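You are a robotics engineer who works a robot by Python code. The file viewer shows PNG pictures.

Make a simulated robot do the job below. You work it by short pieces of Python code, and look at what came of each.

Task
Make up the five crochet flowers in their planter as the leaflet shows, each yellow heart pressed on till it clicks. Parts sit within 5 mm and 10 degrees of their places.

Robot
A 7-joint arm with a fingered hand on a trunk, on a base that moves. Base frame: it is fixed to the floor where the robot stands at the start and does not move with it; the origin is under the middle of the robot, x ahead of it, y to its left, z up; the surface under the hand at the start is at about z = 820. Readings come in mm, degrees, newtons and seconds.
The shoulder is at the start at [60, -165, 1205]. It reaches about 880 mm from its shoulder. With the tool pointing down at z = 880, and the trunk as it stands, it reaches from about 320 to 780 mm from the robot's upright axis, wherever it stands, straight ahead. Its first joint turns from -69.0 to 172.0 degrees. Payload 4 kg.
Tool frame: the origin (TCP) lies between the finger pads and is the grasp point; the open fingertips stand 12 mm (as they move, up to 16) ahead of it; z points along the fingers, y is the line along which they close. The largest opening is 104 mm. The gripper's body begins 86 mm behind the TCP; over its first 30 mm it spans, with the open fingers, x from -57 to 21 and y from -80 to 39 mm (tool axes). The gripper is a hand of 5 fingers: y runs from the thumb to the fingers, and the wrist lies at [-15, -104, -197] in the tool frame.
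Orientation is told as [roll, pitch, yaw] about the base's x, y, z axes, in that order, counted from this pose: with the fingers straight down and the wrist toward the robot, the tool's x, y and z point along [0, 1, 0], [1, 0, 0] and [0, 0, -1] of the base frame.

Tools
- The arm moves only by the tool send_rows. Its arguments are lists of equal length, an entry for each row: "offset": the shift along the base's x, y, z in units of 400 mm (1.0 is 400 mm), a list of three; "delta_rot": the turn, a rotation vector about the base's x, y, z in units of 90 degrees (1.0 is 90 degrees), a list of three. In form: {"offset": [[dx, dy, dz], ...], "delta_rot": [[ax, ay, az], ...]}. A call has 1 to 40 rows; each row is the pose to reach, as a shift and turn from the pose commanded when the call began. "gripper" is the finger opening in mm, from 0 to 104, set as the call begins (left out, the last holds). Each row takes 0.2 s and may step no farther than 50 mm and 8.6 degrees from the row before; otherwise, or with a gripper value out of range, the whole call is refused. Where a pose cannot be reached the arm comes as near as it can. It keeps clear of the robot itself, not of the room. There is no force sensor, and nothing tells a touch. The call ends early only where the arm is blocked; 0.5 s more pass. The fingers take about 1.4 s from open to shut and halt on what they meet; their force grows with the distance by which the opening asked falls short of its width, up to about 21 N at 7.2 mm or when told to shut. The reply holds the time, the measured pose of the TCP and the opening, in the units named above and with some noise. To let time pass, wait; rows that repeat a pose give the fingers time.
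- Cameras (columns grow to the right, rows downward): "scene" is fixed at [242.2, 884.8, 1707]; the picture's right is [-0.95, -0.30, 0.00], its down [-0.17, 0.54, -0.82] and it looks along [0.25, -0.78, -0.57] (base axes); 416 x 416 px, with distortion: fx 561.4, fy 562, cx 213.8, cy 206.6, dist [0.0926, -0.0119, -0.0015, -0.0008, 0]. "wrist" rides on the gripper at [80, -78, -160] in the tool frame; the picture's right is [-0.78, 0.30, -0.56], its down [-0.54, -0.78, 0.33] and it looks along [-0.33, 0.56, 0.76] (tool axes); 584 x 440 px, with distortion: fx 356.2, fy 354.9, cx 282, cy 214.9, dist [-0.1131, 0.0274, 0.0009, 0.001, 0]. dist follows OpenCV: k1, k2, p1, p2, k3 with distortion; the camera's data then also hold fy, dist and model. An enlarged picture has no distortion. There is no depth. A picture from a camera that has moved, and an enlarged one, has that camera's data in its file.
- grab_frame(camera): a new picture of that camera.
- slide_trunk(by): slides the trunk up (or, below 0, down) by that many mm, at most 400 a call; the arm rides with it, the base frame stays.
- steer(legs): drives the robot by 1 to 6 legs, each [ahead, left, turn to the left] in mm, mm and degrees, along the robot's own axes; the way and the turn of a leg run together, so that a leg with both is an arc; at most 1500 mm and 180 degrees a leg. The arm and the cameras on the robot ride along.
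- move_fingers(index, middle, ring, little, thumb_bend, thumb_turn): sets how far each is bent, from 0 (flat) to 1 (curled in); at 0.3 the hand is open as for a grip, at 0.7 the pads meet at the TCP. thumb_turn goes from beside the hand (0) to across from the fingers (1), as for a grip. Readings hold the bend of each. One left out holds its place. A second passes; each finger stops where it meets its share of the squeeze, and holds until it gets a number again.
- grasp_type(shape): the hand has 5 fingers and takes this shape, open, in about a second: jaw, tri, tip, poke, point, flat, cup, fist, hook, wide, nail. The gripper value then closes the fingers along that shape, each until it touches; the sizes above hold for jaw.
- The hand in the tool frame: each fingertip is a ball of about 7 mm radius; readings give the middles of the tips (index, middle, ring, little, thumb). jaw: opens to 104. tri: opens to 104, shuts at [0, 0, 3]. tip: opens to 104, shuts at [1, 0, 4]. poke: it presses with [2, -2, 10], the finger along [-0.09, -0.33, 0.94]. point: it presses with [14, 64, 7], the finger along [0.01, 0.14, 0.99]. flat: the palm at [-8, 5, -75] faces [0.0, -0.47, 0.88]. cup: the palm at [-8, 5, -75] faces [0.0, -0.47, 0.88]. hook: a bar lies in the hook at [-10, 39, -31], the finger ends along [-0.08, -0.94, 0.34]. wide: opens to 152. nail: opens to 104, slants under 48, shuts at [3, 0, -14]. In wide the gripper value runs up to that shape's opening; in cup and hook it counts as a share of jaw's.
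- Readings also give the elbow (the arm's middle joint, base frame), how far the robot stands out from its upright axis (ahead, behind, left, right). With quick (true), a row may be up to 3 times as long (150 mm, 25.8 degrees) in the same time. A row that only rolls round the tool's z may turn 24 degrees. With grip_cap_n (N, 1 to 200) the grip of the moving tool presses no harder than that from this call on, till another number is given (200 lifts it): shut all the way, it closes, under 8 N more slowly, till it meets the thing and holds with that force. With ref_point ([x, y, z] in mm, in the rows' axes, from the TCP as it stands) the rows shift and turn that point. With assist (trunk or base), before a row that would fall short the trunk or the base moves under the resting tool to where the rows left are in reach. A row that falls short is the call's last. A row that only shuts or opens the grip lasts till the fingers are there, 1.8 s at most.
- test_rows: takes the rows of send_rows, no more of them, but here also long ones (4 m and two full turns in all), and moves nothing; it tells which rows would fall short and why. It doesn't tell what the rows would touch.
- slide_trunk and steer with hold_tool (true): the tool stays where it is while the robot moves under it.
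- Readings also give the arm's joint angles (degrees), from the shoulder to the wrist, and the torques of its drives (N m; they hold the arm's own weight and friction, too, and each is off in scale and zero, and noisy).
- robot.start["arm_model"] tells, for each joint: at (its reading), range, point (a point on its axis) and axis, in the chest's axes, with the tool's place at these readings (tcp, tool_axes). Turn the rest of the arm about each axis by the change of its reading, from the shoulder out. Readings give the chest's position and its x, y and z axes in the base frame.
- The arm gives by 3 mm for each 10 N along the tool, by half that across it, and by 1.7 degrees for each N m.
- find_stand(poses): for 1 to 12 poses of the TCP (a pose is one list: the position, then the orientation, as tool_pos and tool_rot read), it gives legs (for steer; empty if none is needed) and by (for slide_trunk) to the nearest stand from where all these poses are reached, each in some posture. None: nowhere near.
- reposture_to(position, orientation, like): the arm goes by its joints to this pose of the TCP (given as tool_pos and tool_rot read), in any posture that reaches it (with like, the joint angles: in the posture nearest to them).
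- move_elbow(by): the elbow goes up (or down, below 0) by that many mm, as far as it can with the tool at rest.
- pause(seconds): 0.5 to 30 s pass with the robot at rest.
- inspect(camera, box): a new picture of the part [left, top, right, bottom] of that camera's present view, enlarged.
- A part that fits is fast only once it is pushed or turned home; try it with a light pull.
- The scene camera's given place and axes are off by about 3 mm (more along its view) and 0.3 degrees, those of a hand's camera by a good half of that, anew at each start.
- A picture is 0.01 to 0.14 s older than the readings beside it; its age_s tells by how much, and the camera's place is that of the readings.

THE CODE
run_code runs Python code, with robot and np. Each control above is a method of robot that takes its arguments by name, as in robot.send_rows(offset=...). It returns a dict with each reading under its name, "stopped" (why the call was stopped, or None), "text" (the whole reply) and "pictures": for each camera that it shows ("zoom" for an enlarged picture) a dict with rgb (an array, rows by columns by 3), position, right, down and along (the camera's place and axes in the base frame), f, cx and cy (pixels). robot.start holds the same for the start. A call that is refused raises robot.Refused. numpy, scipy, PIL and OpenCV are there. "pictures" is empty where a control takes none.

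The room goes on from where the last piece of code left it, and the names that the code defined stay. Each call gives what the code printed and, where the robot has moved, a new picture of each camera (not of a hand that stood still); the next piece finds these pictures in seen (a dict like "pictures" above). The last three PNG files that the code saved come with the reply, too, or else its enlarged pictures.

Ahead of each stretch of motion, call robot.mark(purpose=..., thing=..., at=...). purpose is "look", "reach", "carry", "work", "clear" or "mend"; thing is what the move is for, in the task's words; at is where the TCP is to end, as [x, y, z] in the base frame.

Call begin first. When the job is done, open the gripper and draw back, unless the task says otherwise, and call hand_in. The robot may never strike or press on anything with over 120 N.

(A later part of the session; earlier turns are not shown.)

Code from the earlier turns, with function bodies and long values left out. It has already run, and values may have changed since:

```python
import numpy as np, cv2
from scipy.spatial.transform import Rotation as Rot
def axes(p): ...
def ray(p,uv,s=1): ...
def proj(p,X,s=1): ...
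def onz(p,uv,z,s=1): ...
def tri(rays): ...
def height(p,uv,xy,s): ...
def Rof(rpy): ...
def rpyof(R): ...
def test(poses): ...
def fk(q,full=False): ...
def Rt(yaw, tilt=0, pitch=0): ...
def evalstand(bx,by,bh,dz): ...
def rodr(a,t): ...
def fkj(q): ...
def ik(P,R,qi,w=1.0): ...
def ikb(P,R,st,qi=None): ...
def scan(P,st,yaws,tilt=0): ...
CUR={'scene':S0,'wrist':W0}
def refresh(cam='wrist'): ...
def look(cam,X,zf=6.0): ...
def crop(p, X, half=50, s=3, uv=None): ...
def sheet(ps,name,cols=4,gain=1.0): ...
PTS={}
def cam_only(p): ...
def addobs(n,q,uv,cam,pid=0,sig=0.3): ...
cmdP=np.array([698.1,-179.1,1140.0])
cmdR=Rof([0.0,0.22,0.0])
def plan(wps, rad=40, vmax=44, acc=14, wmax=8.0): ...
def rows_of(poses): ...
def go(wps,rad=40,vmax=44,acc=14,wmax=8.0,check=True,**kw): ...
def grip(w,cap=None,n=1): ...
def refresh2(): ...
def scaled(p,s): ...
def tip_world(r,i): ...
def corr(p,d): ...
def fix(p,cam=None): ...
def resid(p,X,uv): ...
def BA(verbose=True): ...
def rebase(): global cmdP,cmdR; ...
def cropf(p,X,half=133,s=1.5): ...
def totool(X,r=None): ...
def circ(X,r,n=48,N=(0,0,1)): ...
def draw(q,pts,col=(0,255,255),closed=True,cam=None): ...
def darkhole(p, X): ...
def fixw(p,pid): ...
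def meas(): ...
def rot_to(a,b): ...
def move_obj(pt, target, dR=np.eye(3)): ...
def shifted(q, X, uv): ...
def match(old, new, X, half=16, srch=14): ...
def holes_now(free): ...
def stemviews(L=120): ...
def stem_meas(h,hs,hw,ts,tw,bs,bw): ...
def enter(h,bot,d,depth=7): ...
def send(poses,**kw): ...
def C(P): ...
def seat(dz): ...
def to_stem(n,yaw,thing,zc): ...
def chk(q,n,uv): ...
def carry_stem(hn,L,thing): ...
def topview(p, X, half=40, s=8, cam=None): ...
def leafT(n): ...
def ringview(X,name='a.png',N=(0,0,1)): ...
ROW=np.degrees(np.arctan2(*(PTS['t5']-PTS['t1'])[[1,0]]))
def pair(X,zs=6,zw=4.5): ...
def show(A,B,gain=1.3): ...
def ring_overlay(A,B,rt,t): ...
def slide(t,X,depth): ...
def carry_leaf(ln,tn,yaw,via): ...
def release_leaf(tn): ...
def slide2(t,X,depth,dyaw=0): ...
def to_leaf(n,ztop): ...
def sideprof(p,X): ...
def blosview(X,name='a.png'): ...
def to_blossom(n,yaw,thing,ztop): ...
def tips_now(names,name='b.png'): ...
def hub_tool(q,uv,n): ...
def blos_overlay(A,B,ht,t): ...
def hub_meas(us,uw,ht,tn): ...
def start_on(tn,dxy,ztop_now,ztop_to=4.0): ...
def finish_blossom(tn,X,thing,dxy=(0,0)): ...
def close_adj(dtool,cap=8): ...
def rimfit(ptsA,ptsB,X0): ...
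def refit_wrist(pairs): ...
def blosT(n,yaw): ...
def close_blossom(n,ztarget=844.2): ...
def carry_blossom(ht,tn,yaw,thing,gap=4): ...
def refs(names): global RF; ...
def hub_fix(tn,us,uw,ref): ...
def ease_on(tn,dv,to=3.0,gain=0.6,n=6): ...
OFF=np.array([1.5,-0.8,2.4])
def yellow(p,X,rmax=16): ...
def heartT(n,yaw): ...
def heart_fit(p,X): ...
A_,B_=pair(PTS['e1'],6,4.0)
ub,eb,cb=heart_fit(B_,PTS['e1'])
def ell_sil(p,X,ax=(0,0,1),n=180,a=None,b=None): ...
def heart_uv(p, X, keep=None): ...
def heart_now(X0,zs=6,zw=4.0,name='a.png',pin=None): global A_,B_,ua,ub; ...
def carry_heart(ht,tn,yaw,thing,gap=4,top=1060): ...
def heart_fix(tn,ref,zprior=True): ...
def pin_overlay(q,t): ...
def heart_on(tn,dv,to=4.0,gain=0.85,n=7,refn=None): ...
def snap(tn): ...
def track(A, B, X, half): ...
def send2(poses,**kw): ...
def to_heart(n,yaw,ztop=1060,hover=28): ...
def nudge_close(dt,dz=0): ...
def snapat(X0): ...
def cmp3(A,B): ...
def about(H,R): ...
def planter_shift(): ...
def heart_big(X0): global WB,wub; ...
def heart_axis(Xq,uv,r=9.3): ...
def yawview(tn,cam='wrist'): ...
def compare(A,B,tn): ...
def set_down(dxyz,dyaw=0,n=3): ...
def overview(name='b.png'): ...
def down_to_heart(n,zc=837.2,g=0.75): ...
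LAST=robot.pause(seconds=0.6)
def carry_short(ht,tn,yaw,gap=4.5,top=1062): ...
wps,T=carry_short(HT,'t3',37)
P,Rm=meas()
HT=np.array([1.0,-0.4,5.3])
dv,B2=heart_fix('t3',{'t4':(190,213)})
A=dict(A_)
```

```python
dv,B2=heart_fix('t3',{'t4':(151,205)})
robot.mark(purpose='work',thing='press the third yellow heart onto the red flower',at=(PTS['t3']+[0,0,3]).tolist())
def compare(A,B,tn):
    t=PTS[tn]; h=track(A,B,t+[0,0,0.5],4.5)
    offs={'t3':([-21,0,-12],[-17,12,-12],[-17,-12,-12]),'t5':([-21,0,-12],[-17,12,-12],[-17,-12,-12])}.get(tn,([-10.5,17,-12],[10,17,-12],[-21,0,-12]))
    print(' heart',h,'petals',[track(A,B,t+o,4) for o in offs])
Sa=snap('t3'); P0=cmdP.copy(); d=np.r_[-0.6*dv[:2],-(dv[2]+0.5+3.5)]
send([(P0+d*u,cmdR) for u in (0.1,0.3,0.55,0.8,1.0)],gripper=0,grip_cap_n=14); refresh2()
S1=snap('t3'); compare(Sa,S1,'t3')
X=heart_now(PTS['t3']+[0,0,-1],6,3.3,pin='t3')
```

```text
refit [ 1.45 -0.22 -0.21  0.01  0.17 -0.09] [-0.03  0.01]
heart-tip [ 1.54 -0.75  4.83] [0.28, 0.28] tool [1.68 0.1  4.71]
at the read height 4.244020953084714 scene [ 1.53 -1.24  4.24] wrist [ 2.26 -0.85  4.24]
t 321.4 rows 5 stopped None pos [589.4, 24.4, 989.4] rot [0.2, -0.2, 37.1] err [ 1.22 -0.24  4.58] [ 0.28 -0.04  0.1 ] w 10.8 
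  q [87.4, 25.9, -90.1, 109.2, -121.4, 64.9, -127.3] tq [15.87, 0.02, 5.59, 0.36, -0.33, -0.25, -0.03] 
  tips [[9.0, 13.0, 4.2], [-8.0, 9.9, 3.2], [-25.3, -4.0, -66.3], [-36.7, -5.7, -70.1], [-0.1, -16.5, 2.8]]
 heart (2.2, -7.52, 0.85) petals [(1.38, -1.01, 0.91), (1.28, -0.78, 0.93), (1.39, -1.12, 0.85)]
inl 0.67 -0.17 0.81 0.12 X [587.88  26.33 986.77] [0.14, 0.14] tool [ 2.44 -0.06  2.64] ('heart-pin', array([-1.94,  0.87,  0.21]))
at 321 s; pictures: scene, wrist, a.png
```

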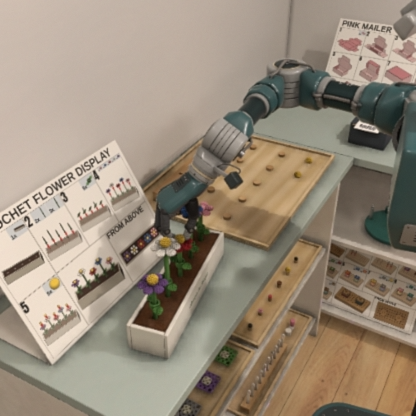

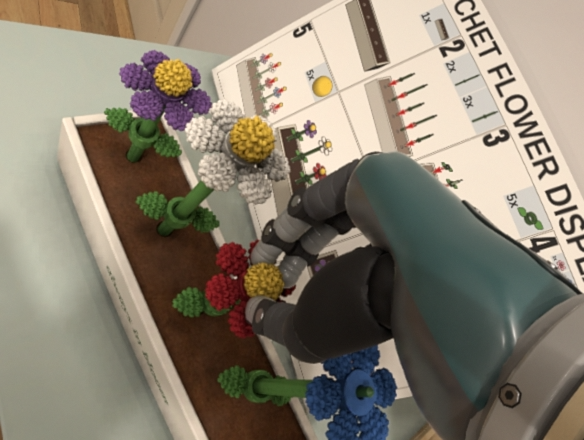

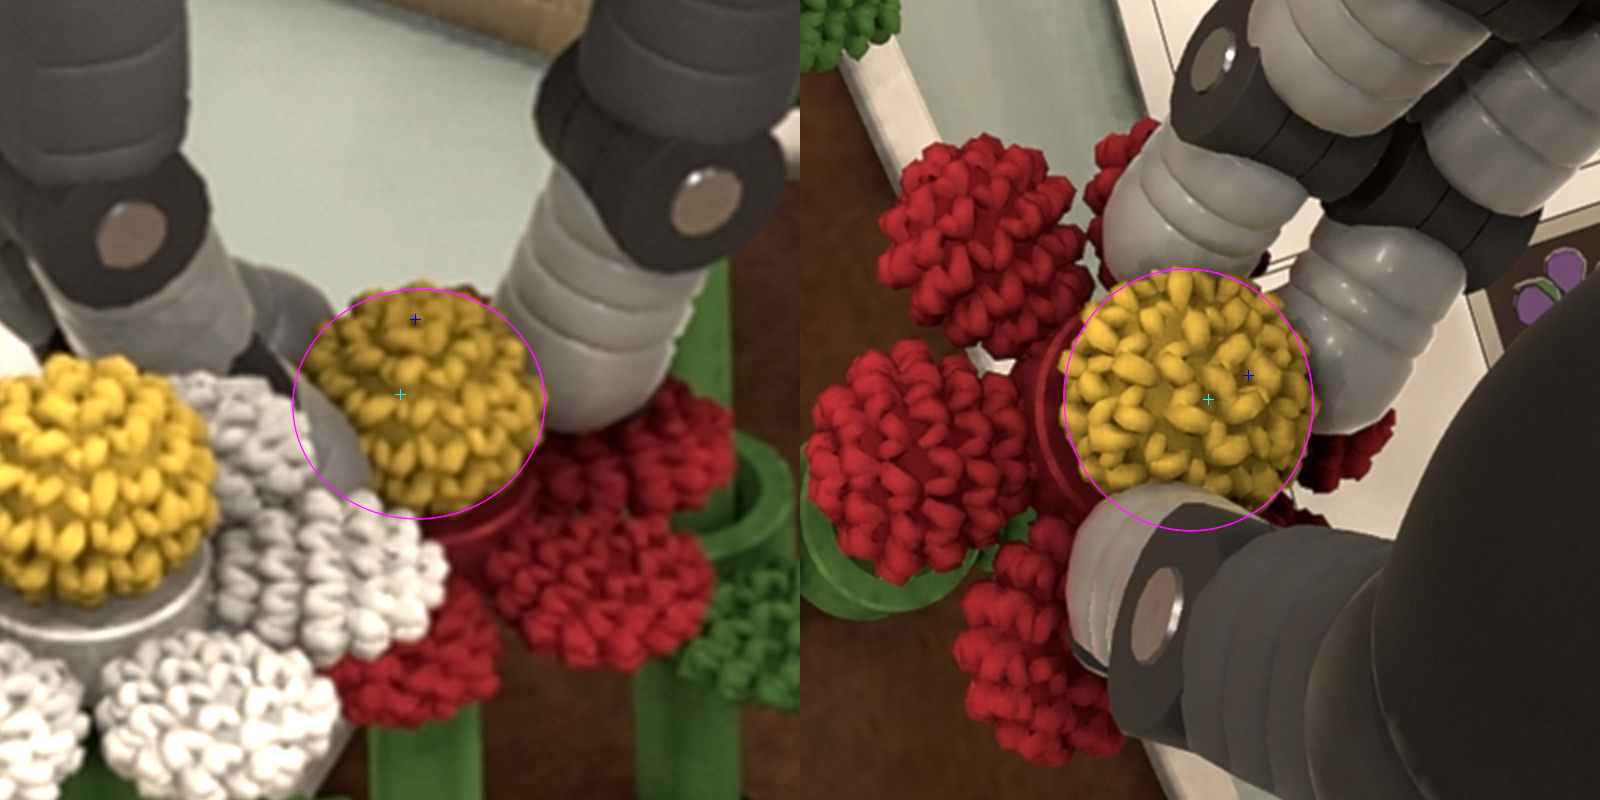

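```python
P0=cmdP.copy()
send([(P0+np.array([0.3,-0.3,-6.5])*u,cmdR) for u in (0.2,0.55,0.85,1.0)]); refresh2()
S2=snap('t3'); compare(S1,S2,'t3')
robot.mark(purpose='work',thing='light pull on the third yellow heart',at=(PTS['t3']+[0,0,7]).tolist())
P0=cmdP.copy()
send([(P0+[min(z/9,1)*0.8,0,z],cmdR) for z in (2.5,6,9,11.5,13.2)]); refresh2()
S3=snap('t3'); compare(S1,S3,'t3')
sheet([S1,S3],'a.png',2,1.3)
```

```text
t 322.5 rows 4 stopped None pos [591.2, 24.8, 988.5] rot [0.1, -0.2, 37.1] err [ 2.72  0.46 10.18] [ 0.2 -0.1  0.1] w 10.8 
  q [87.3, 25.7, -90.1, 108.8, -121.4, 64.7, -127.5] tq [12.26, 0.37, 1.7, 0.32, 0.29, 0.51, -0.2] 
  tips [[9.1, 12.2, 4.2], [-8.0, 9.9, 3.2], [-25.3, -4.0, -66.3], [-37.2, -5.3, -71.2], [-1.2, -14.9, 3.0]]
 heart (-0.47, -1.0, 0.93) petals [(-0.45, -0.67, 0.92), (-0.37, -0.78, 0.94), (-0.63, -0.67, 0.96)]
t 323.7 rows 5 stopped None pos [590.8, 23.3, 994.1] rot [-0.1, 0.2, 37.3] err [ 1.52 -1.04  2.58] [-0.2  0.1  0.3] w 11.1 
  q [88.0, 25.8, -89.8, 108.9, -120.3, 65.5, -127.8] tq [18.36, 0.27, 7.32, -0.07, -0.59, -0.53, -0.03] 
  tips [[8.5, 12.7, 3.6], [-8.0, 9.9, 3.2], [-25.3, -4.0, -66.3], [-37.2, -5.3, -71.2], [0.6, -16.1, 3.4]]
 heart (-0.65, 4.2, 0.93) petals [(-0.96, 3.69, 0.89), (-1.2, 3.9, 0.91), (-0.44, 3.7, 0.95)]
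at 324 s; pictures: scene, wrist, a.png
```

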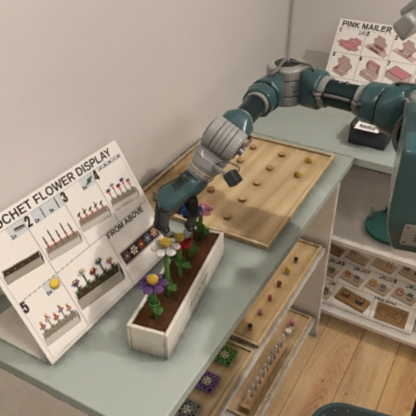

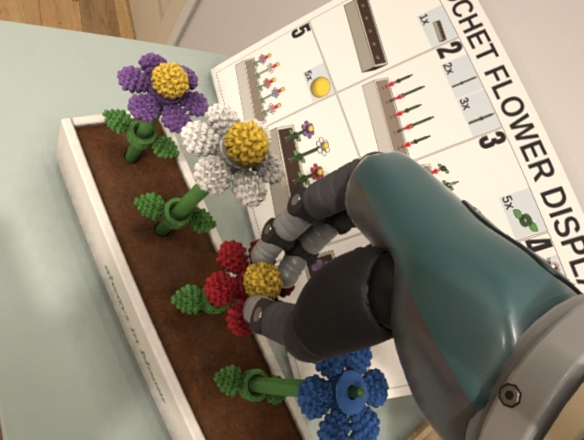

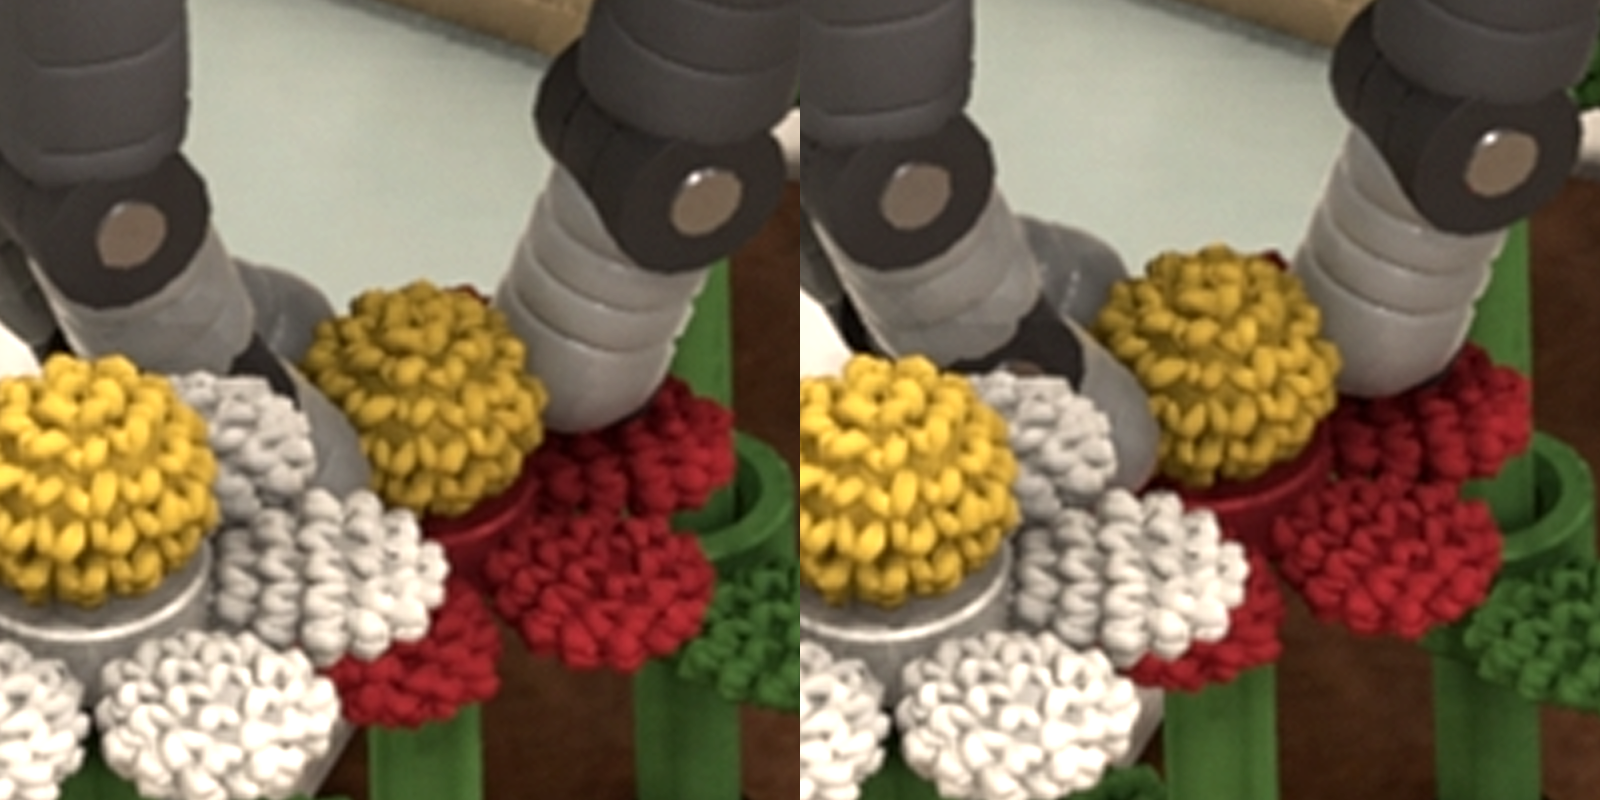

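```python
def yawview(tn,cam='wrist',dz=0,dxy=(0,0),zl=921.5):
    t=PTS[tn]+[dxy[0],dxy[1],dz]; out=[]
    for z,half in ((t[2]-11.5,36),(zl+dz,36)):
        c3=np.array([t[0],t[1],z]) if z>950 else np.array([(t[0]+PTS[tn][0])/2,(t[1]+PTS[tn][1])/2,z])
        p=look(cam,c3,3.0 if cam=='wrist' else 6); s=300/half
        im=topview(p,c3,half,s); n=im.shape[0]; c=n/2
        for a in ([ROW+60*k for k in range(6)] if z>950 else [-41.5,138.5]):
            for da,col in ((0,(0,255,255)),(10,(255,255,0)),(-10,(255,0,255))):
                d=np.array([-np.sin(np.radians(a+da)),-np.cos(np.radians(a+da))])
                cv2.line(im,tuple(np.round(c+d*(12 if da==0 else 26)*s).astype(int).tolist()),tuple(np.round(c+d*35*s).astype(int).tolist()),col,1)
        cv2.circle(im,(int(c),int(c)),int(10.5*s),(0,255,255),1)
        out.append(im)
    return out
sheet(yawview('t3',dz=3.5,dxy=(-1,0.5))+yawview('t3','scene',3.5,(-1,0.5)),'a.png',2,1.5)
```

```text
at 324 s; pictures: a.png
```

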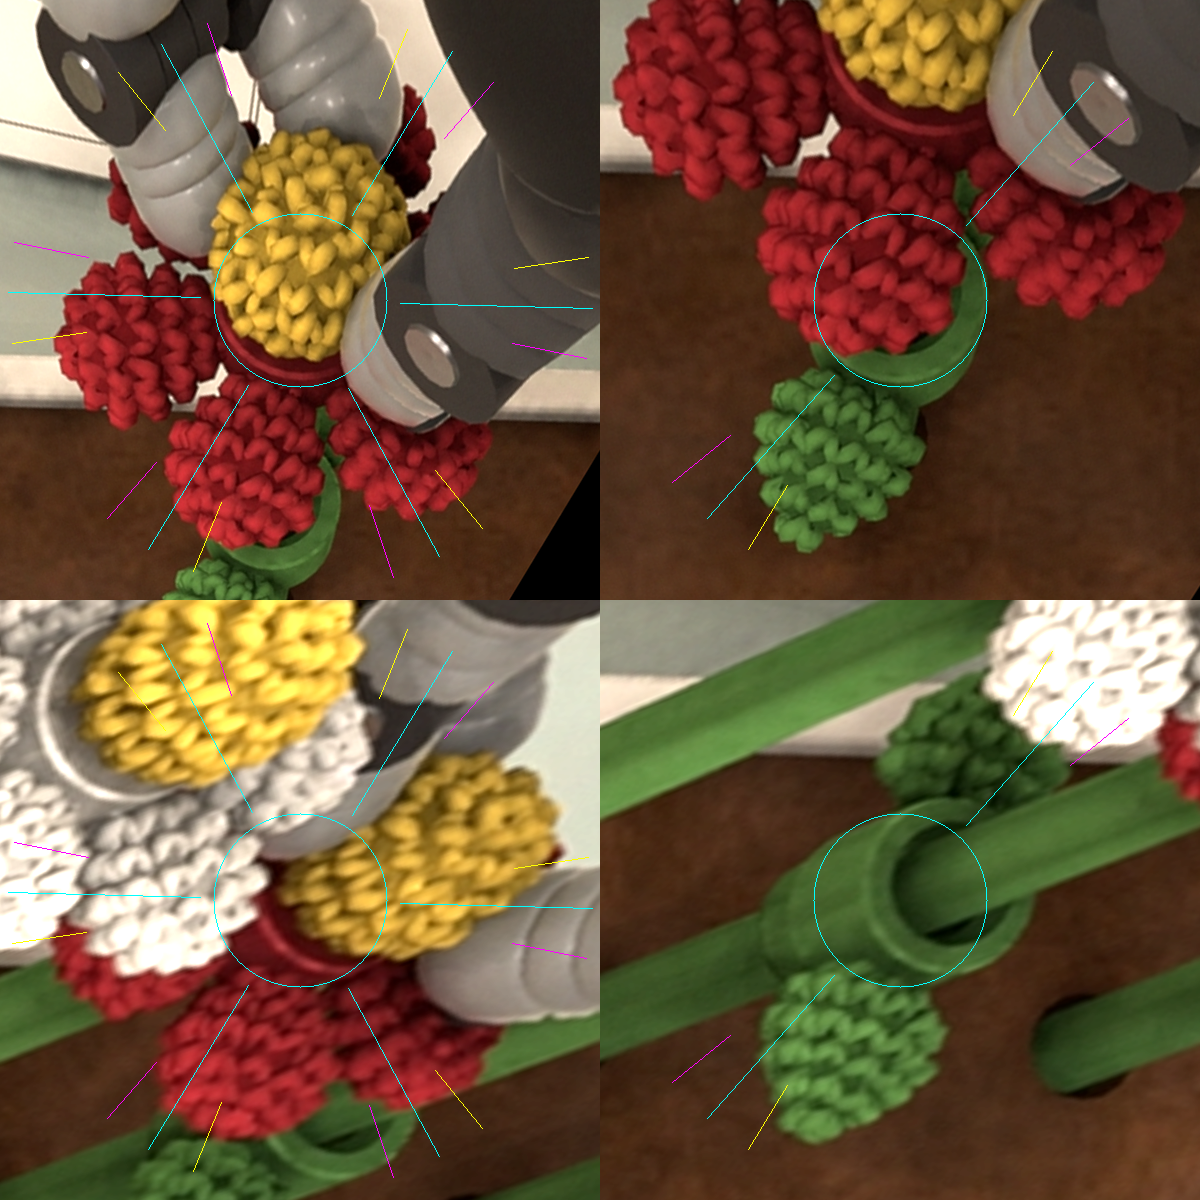

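```python
HT=np.array([1.2,-0.3,3.6])
robot.mark(purpose='mend',thing='turn the red flower back to the leaflet direction and set it down',at=(PTS['t3']+[0,0,3]).tolist())
Hc=cmdP+cmdR@HT; Rc=cmdR.copy(); ps=[]
for a,dz in ((-2,0),(-6,-0.4),(-11,-1.2),(-14.5,-2.3),(-16,-3.6),(-16,-4.6)):
    Rk=Rot.from_euler('z',a,degrees=True).as_matrix()@Rc; ps.append((Hc+np.array([0.6,0,0])*a/-16+[0,0,dz]-Rk@HT,Rk))
send(ps); refresh2()
sheet(yawview('t3')+yawview('t3','scene'),'a.png',2,1.5)
```

```text
t 325.5 rows 6 stopped None pos [591.0, 24.2, 990.3] rot [-0.1, 0.2, 21.2] err [1.38 0.09 3.38] [-0.17  0.15  0.2 ] w 10.8 
  q [87.9, 22.3, -90.4, 109.9, -126.9, 75.8, -109.2] tq [18.45, -0.1, 7.06, 0.15, -0.91, -0.48, -0.08] 
  tips [[8.5, 12.7, 3.6], [-8.0, 9.9, 3.2], [-25.3, -4.0, -66.3], [-37.2, -5.3, -71.2], [0.6, -16.1, 3.4]]
at 326 s; pictures: scene, wrist, a.png
```

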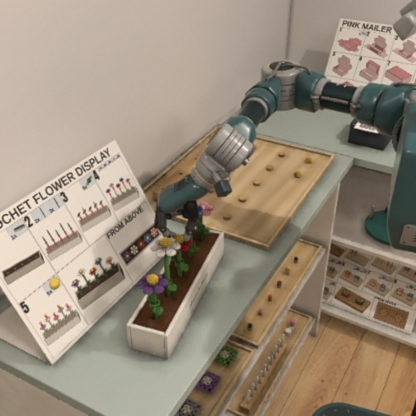

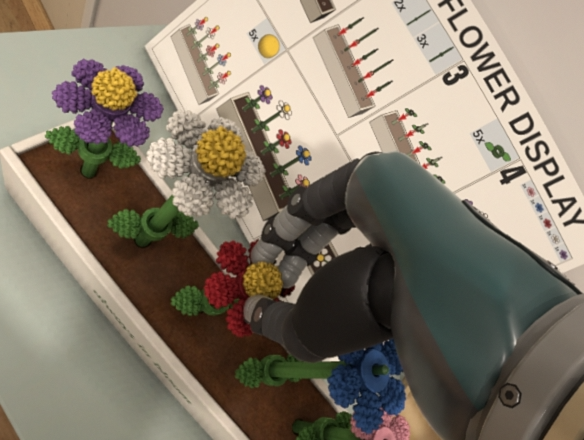

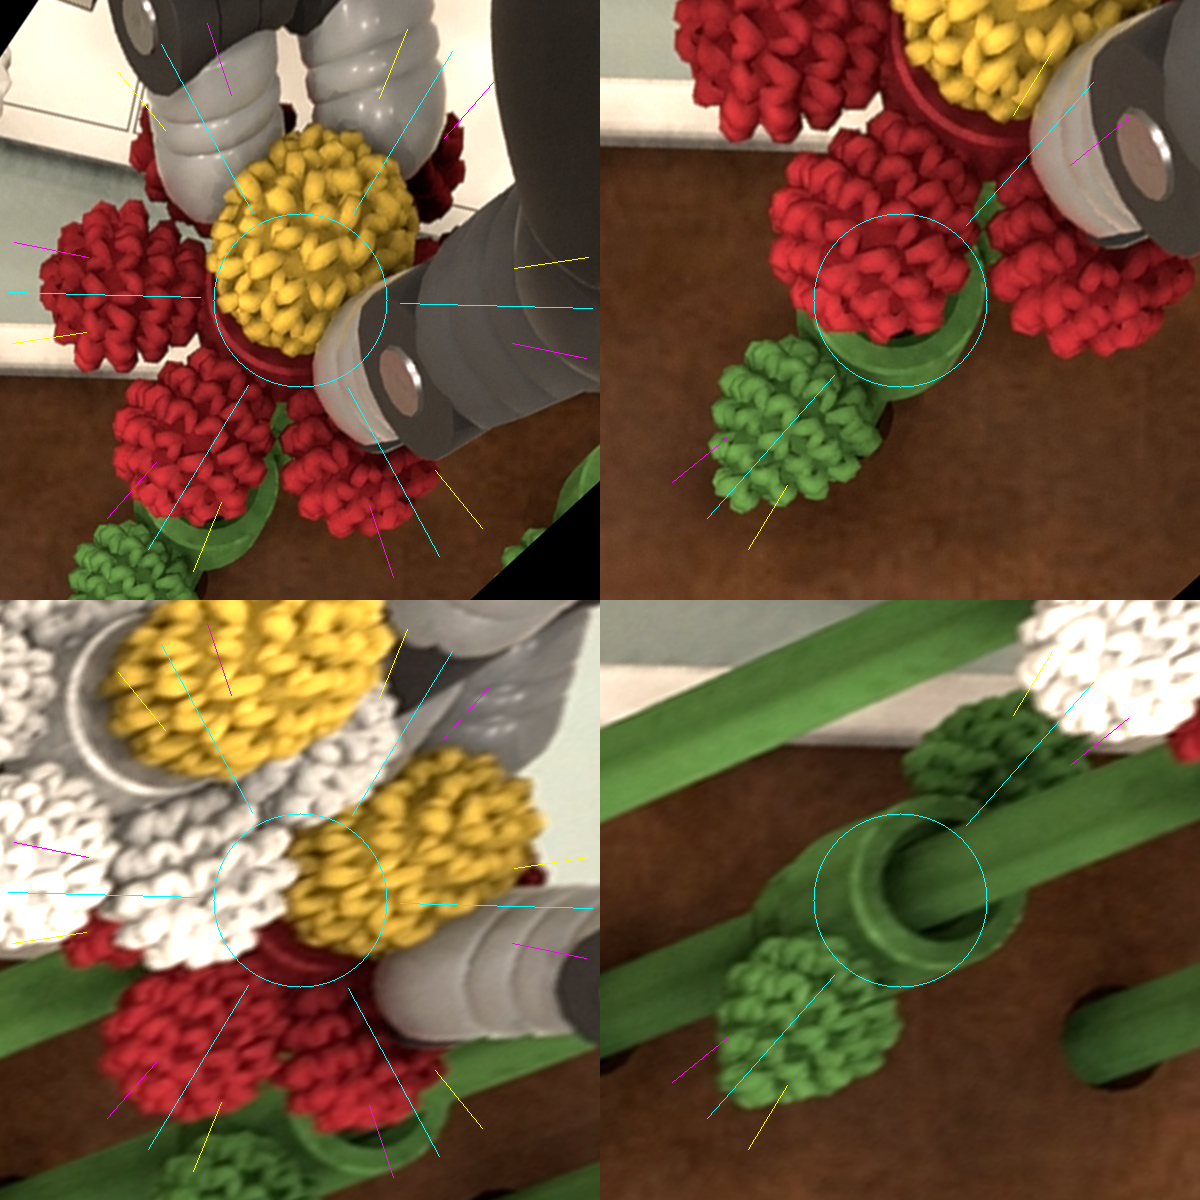

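```python
for yw in (-15,-25,-35):
    wps,T,R=to_heart('e5',yw,1064); ps=plan(wps,[12,70,30]); print(yw,len(ps),test(ps+[(C(T),R)])['text'][:60])
robot.mark(purpose='clear',thing='red flower with its heart',at=[590,25,1068])
grip(35,7)
yaw=-25; wps,T,R=to_heart('e5',yaw,1064)
robot.mark(purpose='reach',thing='fourth yellow heart',at=T.tolist())
go(wps,[10,70,30]); refresh2()
X=heart_now(PTS['e5'],6,4.5); print('tool by wrist',totool(onz(B_,ub,835.55)))
overview()
```

```text
-15 22 every row is in reach
fingertips at the last pose, as now be
-25 22 every row is in reach
fingertips at the last pose, as now be
-35 22 every row is in reach
fingertips at the last pose, as now be
t 327.3 rows 1 stopped None pos [591.3, 24.6, 989.9] rot [0.0, 0.1, 21.3] err [1.68 0.49 2.98] [-0.04  0.09  0.3 ] w 35.7 
  q [87.8, 22.3, -90.4, 109.9, -127.0, 75.7, -109.2] tq [18.27, 0.5, 6.95, 0.28, -0.76, -0.28, -0.03] 
  tips [[9.0, 23.6, 3.5], [-9.3, 25.0, 4.3], [-25.6, -8.1, -56.5], [-36.0, -9.2, -61.5], [1.1, -26.1, 2.5]]
t 332.7 rows 22 stopped None pos [416.5, -643.5, 868.4] rot [0.1, 0.0, -24.8] err [ 2.28 -1.54  2.8 ] [ 0.09 -0.04  0.2 ] w 35.7 
  q [80.0, 111.1, -108.5, 104.8, -118.1, 28.9, -143.3] tq [1.22, 2.97, 6.64, 0.13, -0.22, -0.51, -0.09] 
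  tips [[9.0, 23.6, 3.5], [-9.3, 25.0, 4.3], [-24.9, -6.9, -56.3], [-36.0, -9.2, -61.5], [-0.2, -25.5, 3.5]]
inl 0.99 -0.09 0.95 0.27 X [ 416.18 -645.6   834.17] [0.41, 0.41] tool [-2.1   0.59 34.23] 
tool by wrist [-1.66 -0.34 32.85]
at 333 s; pictures: scene, wrist, a.png, b.png
```

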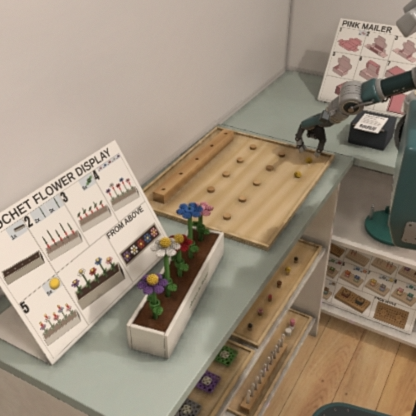

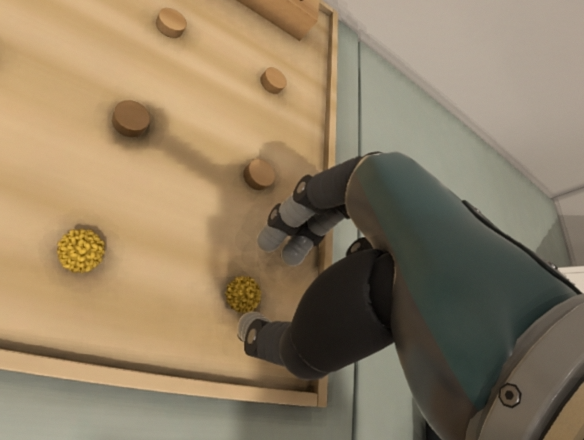

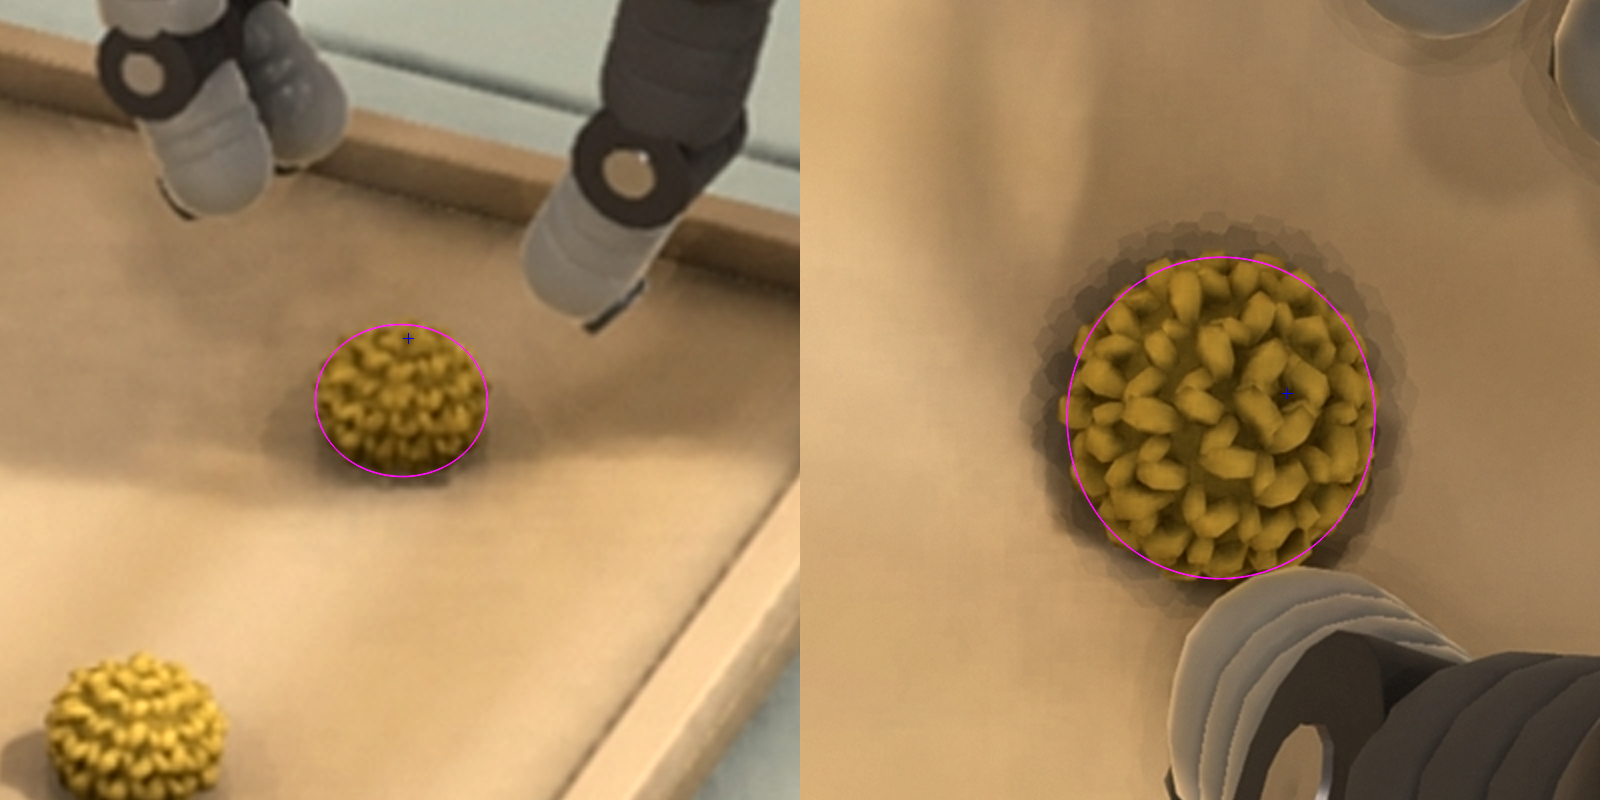

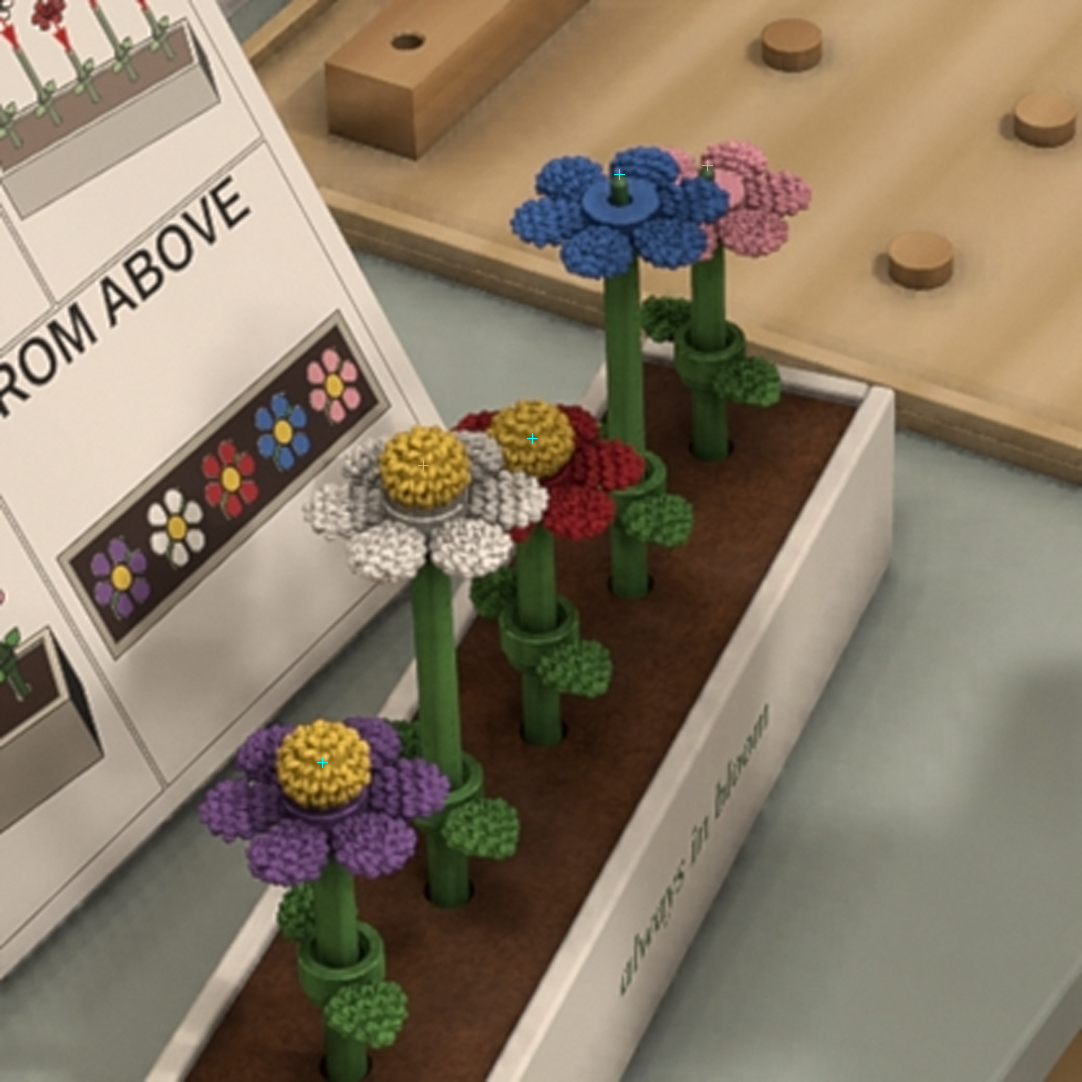

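```python
print(LAST['elbow'],LAST['stands out'])
down_to_heart('e5',837.0,0.6); print(LAST['elbow'])
```

```text
[35.2, -560.0, 1219.3] [392.0, 240.0, 240.0, 639.0]
t 334.0 rows 5 stopped None pos [416.3, -644.7, 840.3] rot [0.0, 0.0, -24.8] err [ 2.08 -1.51  3.3 ] [0.  0.  0.2] w 35.7 
  q [80.0, 109.1, -112.7, 102.8, -122.4, 25.2, -138.9] tq [1.65, 3.27, 6.21, 0.11, -0.29, -0.67, -0.02] 
  tips [[9.0, 23.6, 3.5], [-9.3, 25.0, 4.3], [-24.9, -6.9, -56.3], [-36.0, -9.2, -61.5], [-0.2, -25.5, 3.5]]
inl 0.96 0.05 0.94 0.28 X [ 416.09 -644.36  834.9 ] [0.61, 0.61] tool [ 0.22 -0.33  5.4 ] 
tool by wrist [ 0.36 -1.24  4.75]
[47.1, -561.6, 1209.3]
at 334 s; pictures: scene, wrist, a.png
```

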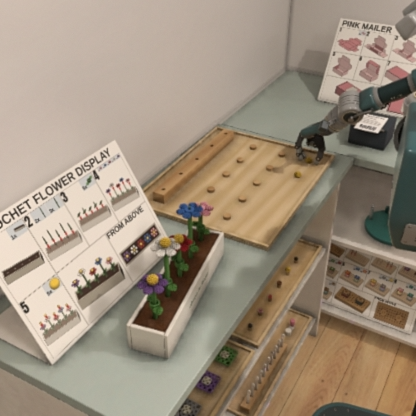

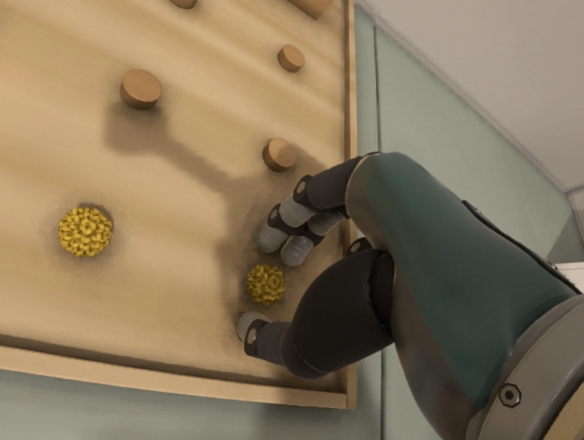

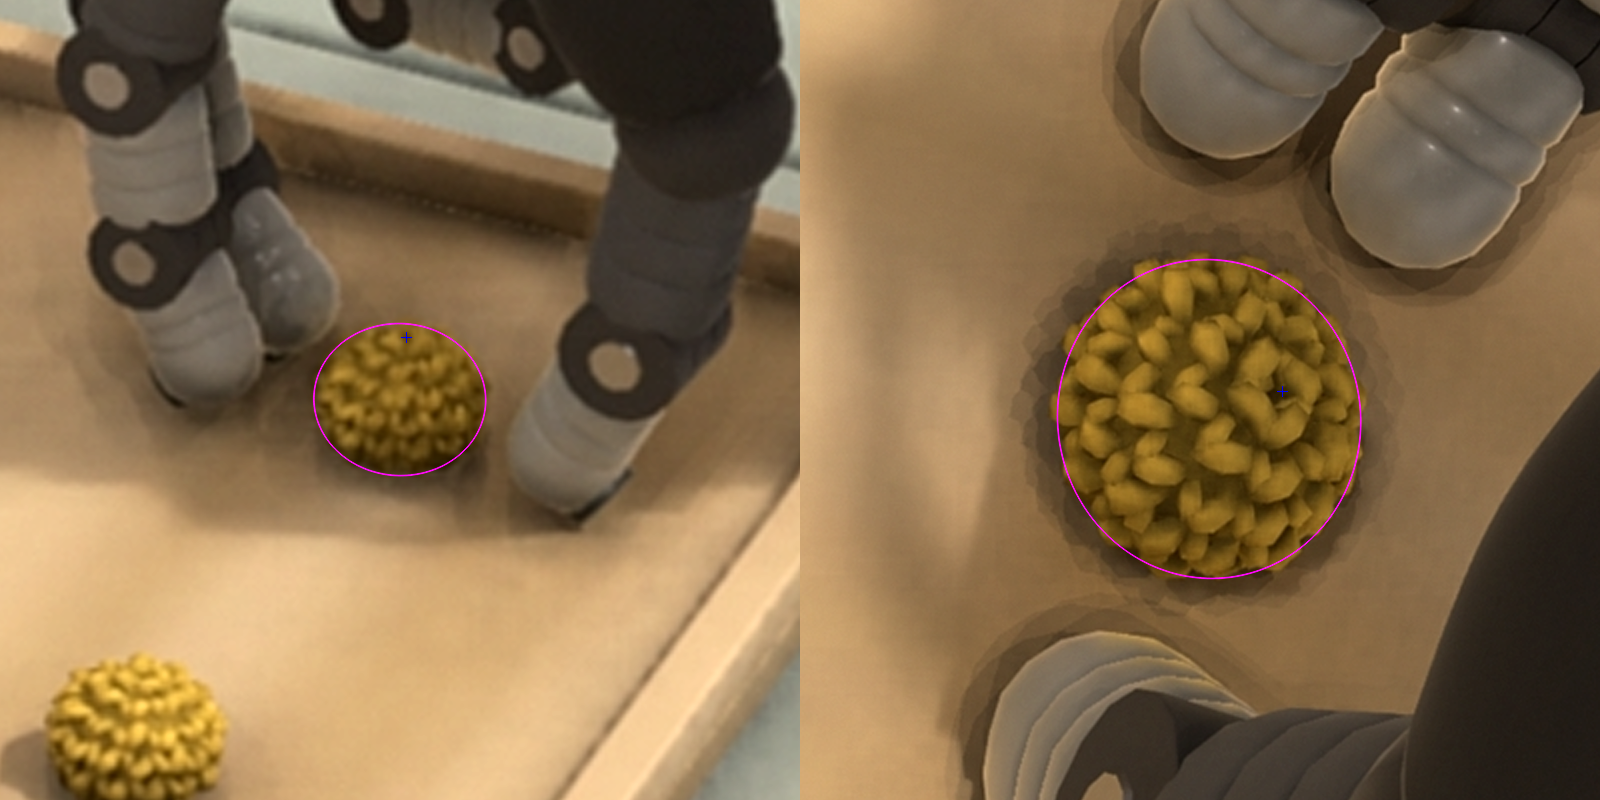

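```python
grip(0,7,n=3); refresh2()
if LAST['width']>16:
    LAST=robot.pause(seconds=0.5); print(LAST['width']); r=robot.grab_frame(camera='scene'); CUR['scene']=r['pictures']['scene']; refresh2()
P,Rm=meas(); X=heart_now(P+Rm@np.array([0.4,-0.6,4.8]))
HT=np.array([0.6,-0.4,5.0])
R=Rt(28); T=PTS['t5']+[0,0,13.5]-R@HT
wps=[(cmdP+[0,0,45],cmdR),([545,-250,1005],Rt(12)),(C(T)+[-6,-42,13],R),(C(T),R,14)]
ps=plan(wps,[25,70,25],acc=12); print(len(ps),test(ps)['text'][:30])
for P,Rr in ps: print(np.round(P+OFF+Rr@HT),end=' ')
```

```text
t 335.7 rows 3 stopped None pos [416.0, -644.7, 840.5] rot [0.0, 0.0, -24.8] err [ 1.78 -1.51  3.5 ] [0.  0.  0.2] w 13.4 
  q [80.0, 109.1, -112.6, 102.8, -122.4, 25.2, -138.9] tq [2.12, 2.95, 6.24, -0.04, -0.23, -0.57, -0.05] 
  tips [[9.4, 10.8, 3.9], [-7.9, 12.7, 3.7], [-25.3, -7.2, -60.3], [-35.4, -8.0, -66.2], [-0.3, -18.4, 3.1]]
inl 0.7 -0.05 0.59 0.22 X [ 414.61 -644.44  835.39] [0.43, 0.43] tool [-0.35 -1.37  5.11] 
18 every row is in reach
fingerti
[ 416. -643.  844.] [ 416. -642.  866.] [ 424. -619.  887.] [ 437. -580.  899.] [ 450. -540.  912.] [ 463. -501.  924.] [ 476. -461.  936.] [ 489. -421.  949.] [ 502. -381.  961.] [ 516. -342.  974.] [ 529. -302.  986.] [ 542. -262.  997.] [ 556. -221. 1005.] [ 570. -181. 1010.] [ 579. -149. 1011.] [ 583. -128. 1007.] [ 585. -115. 1003.] [ 587. -107. 1000.]
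at 336 s; pictures: scene, wrist, a.png
```

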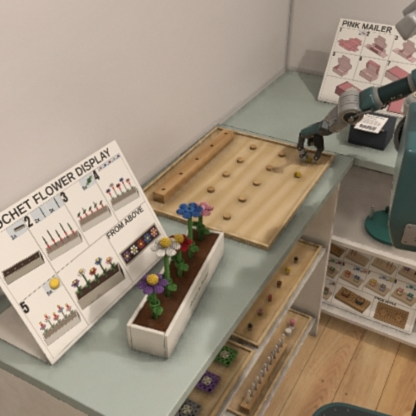

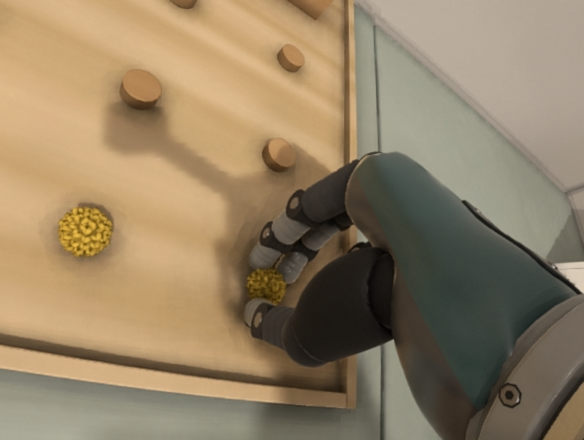

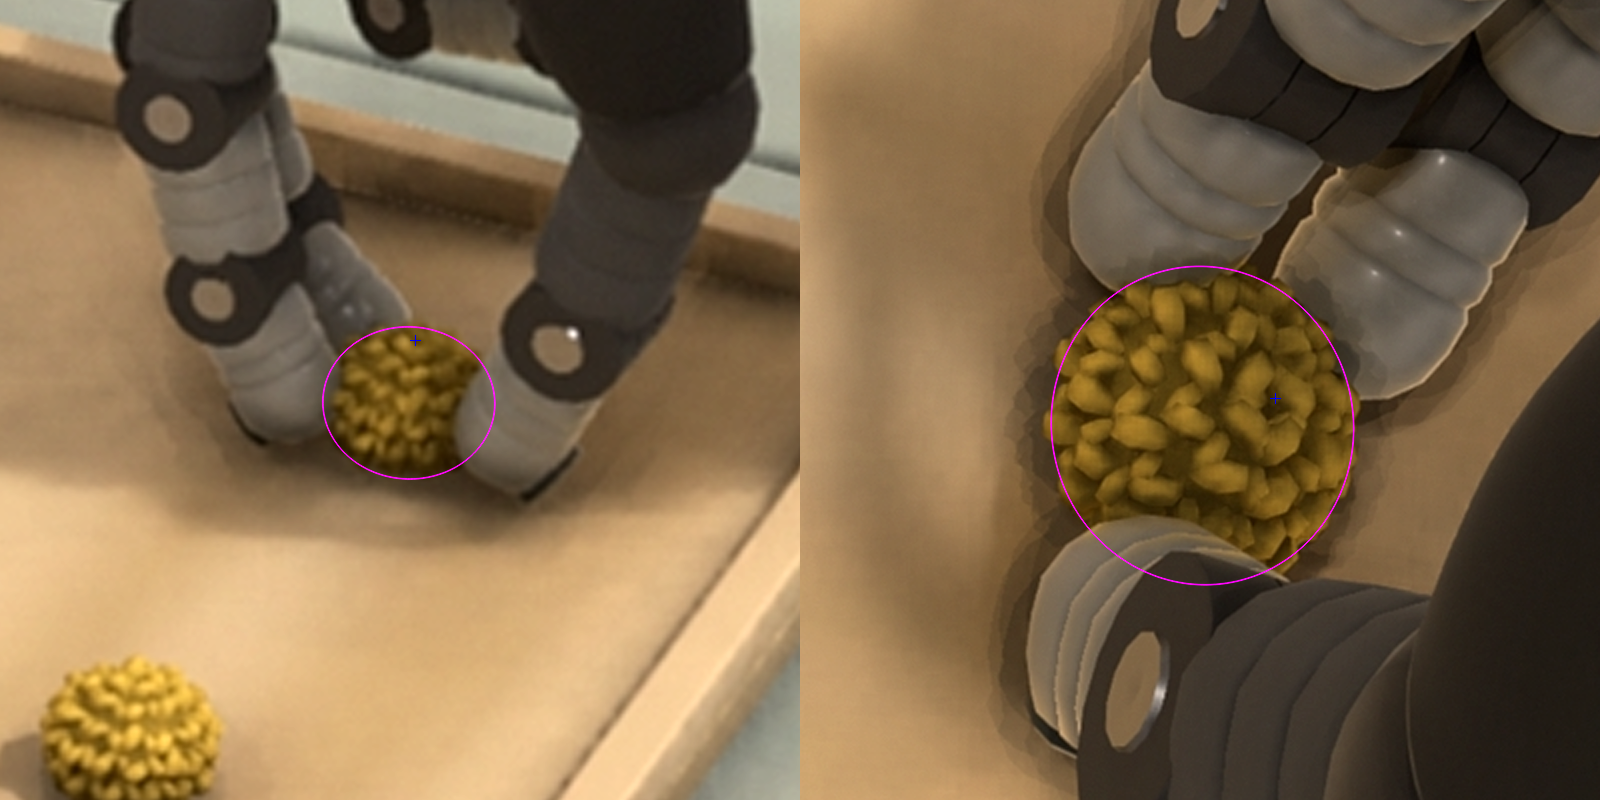

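```python
HT=np.array([0.3,-0.9,5.0])
robot.mark(purpose='carry',thing='fourth yellow heart to the pink flower',at=(T-[0,0,13.5]).tolist())
send(ps); refresh2()
P,Rm=meas(); X=heart_now(P+Rm@HT,6,3.3,pin='t5')
refs(['t5','t4'])
```

```text
t 340.4 rows 18 stopped None pos [588.3, -107.4, 1004.9] rot [0.0, -0.1, 28.4] err [ 2.61 -1.35  2.19] [ 0.05 -0.09  0.4 ] w 11.9 
  q [89.3, 46.6, -90.1, 120.0, -119.2, 64.7, -128.4] tq [16.64, 0.77, 7.06, 0.26, -0.64, -0.43, -0.02] 
  tips [[8.9, 10.3, 4.2], [-9.3, 13.4, 3.8], [-24.5, -4.1, -66.0], [-37.7, -4.8, -71.4], [-1.5, -17.0, 2.5]]
inl 0.64 -0.12 0.73 -0.06 X [ 588.65 -108.6   999.64] [0.04, 0.04] tool [-1.22 -0.27  5.26] ('heart-pin', array([ 2.1 , -2.09, 13.03]))
['t5', 't4']
at 340 s; pictures: scene, wrist, a.png, b.png
```

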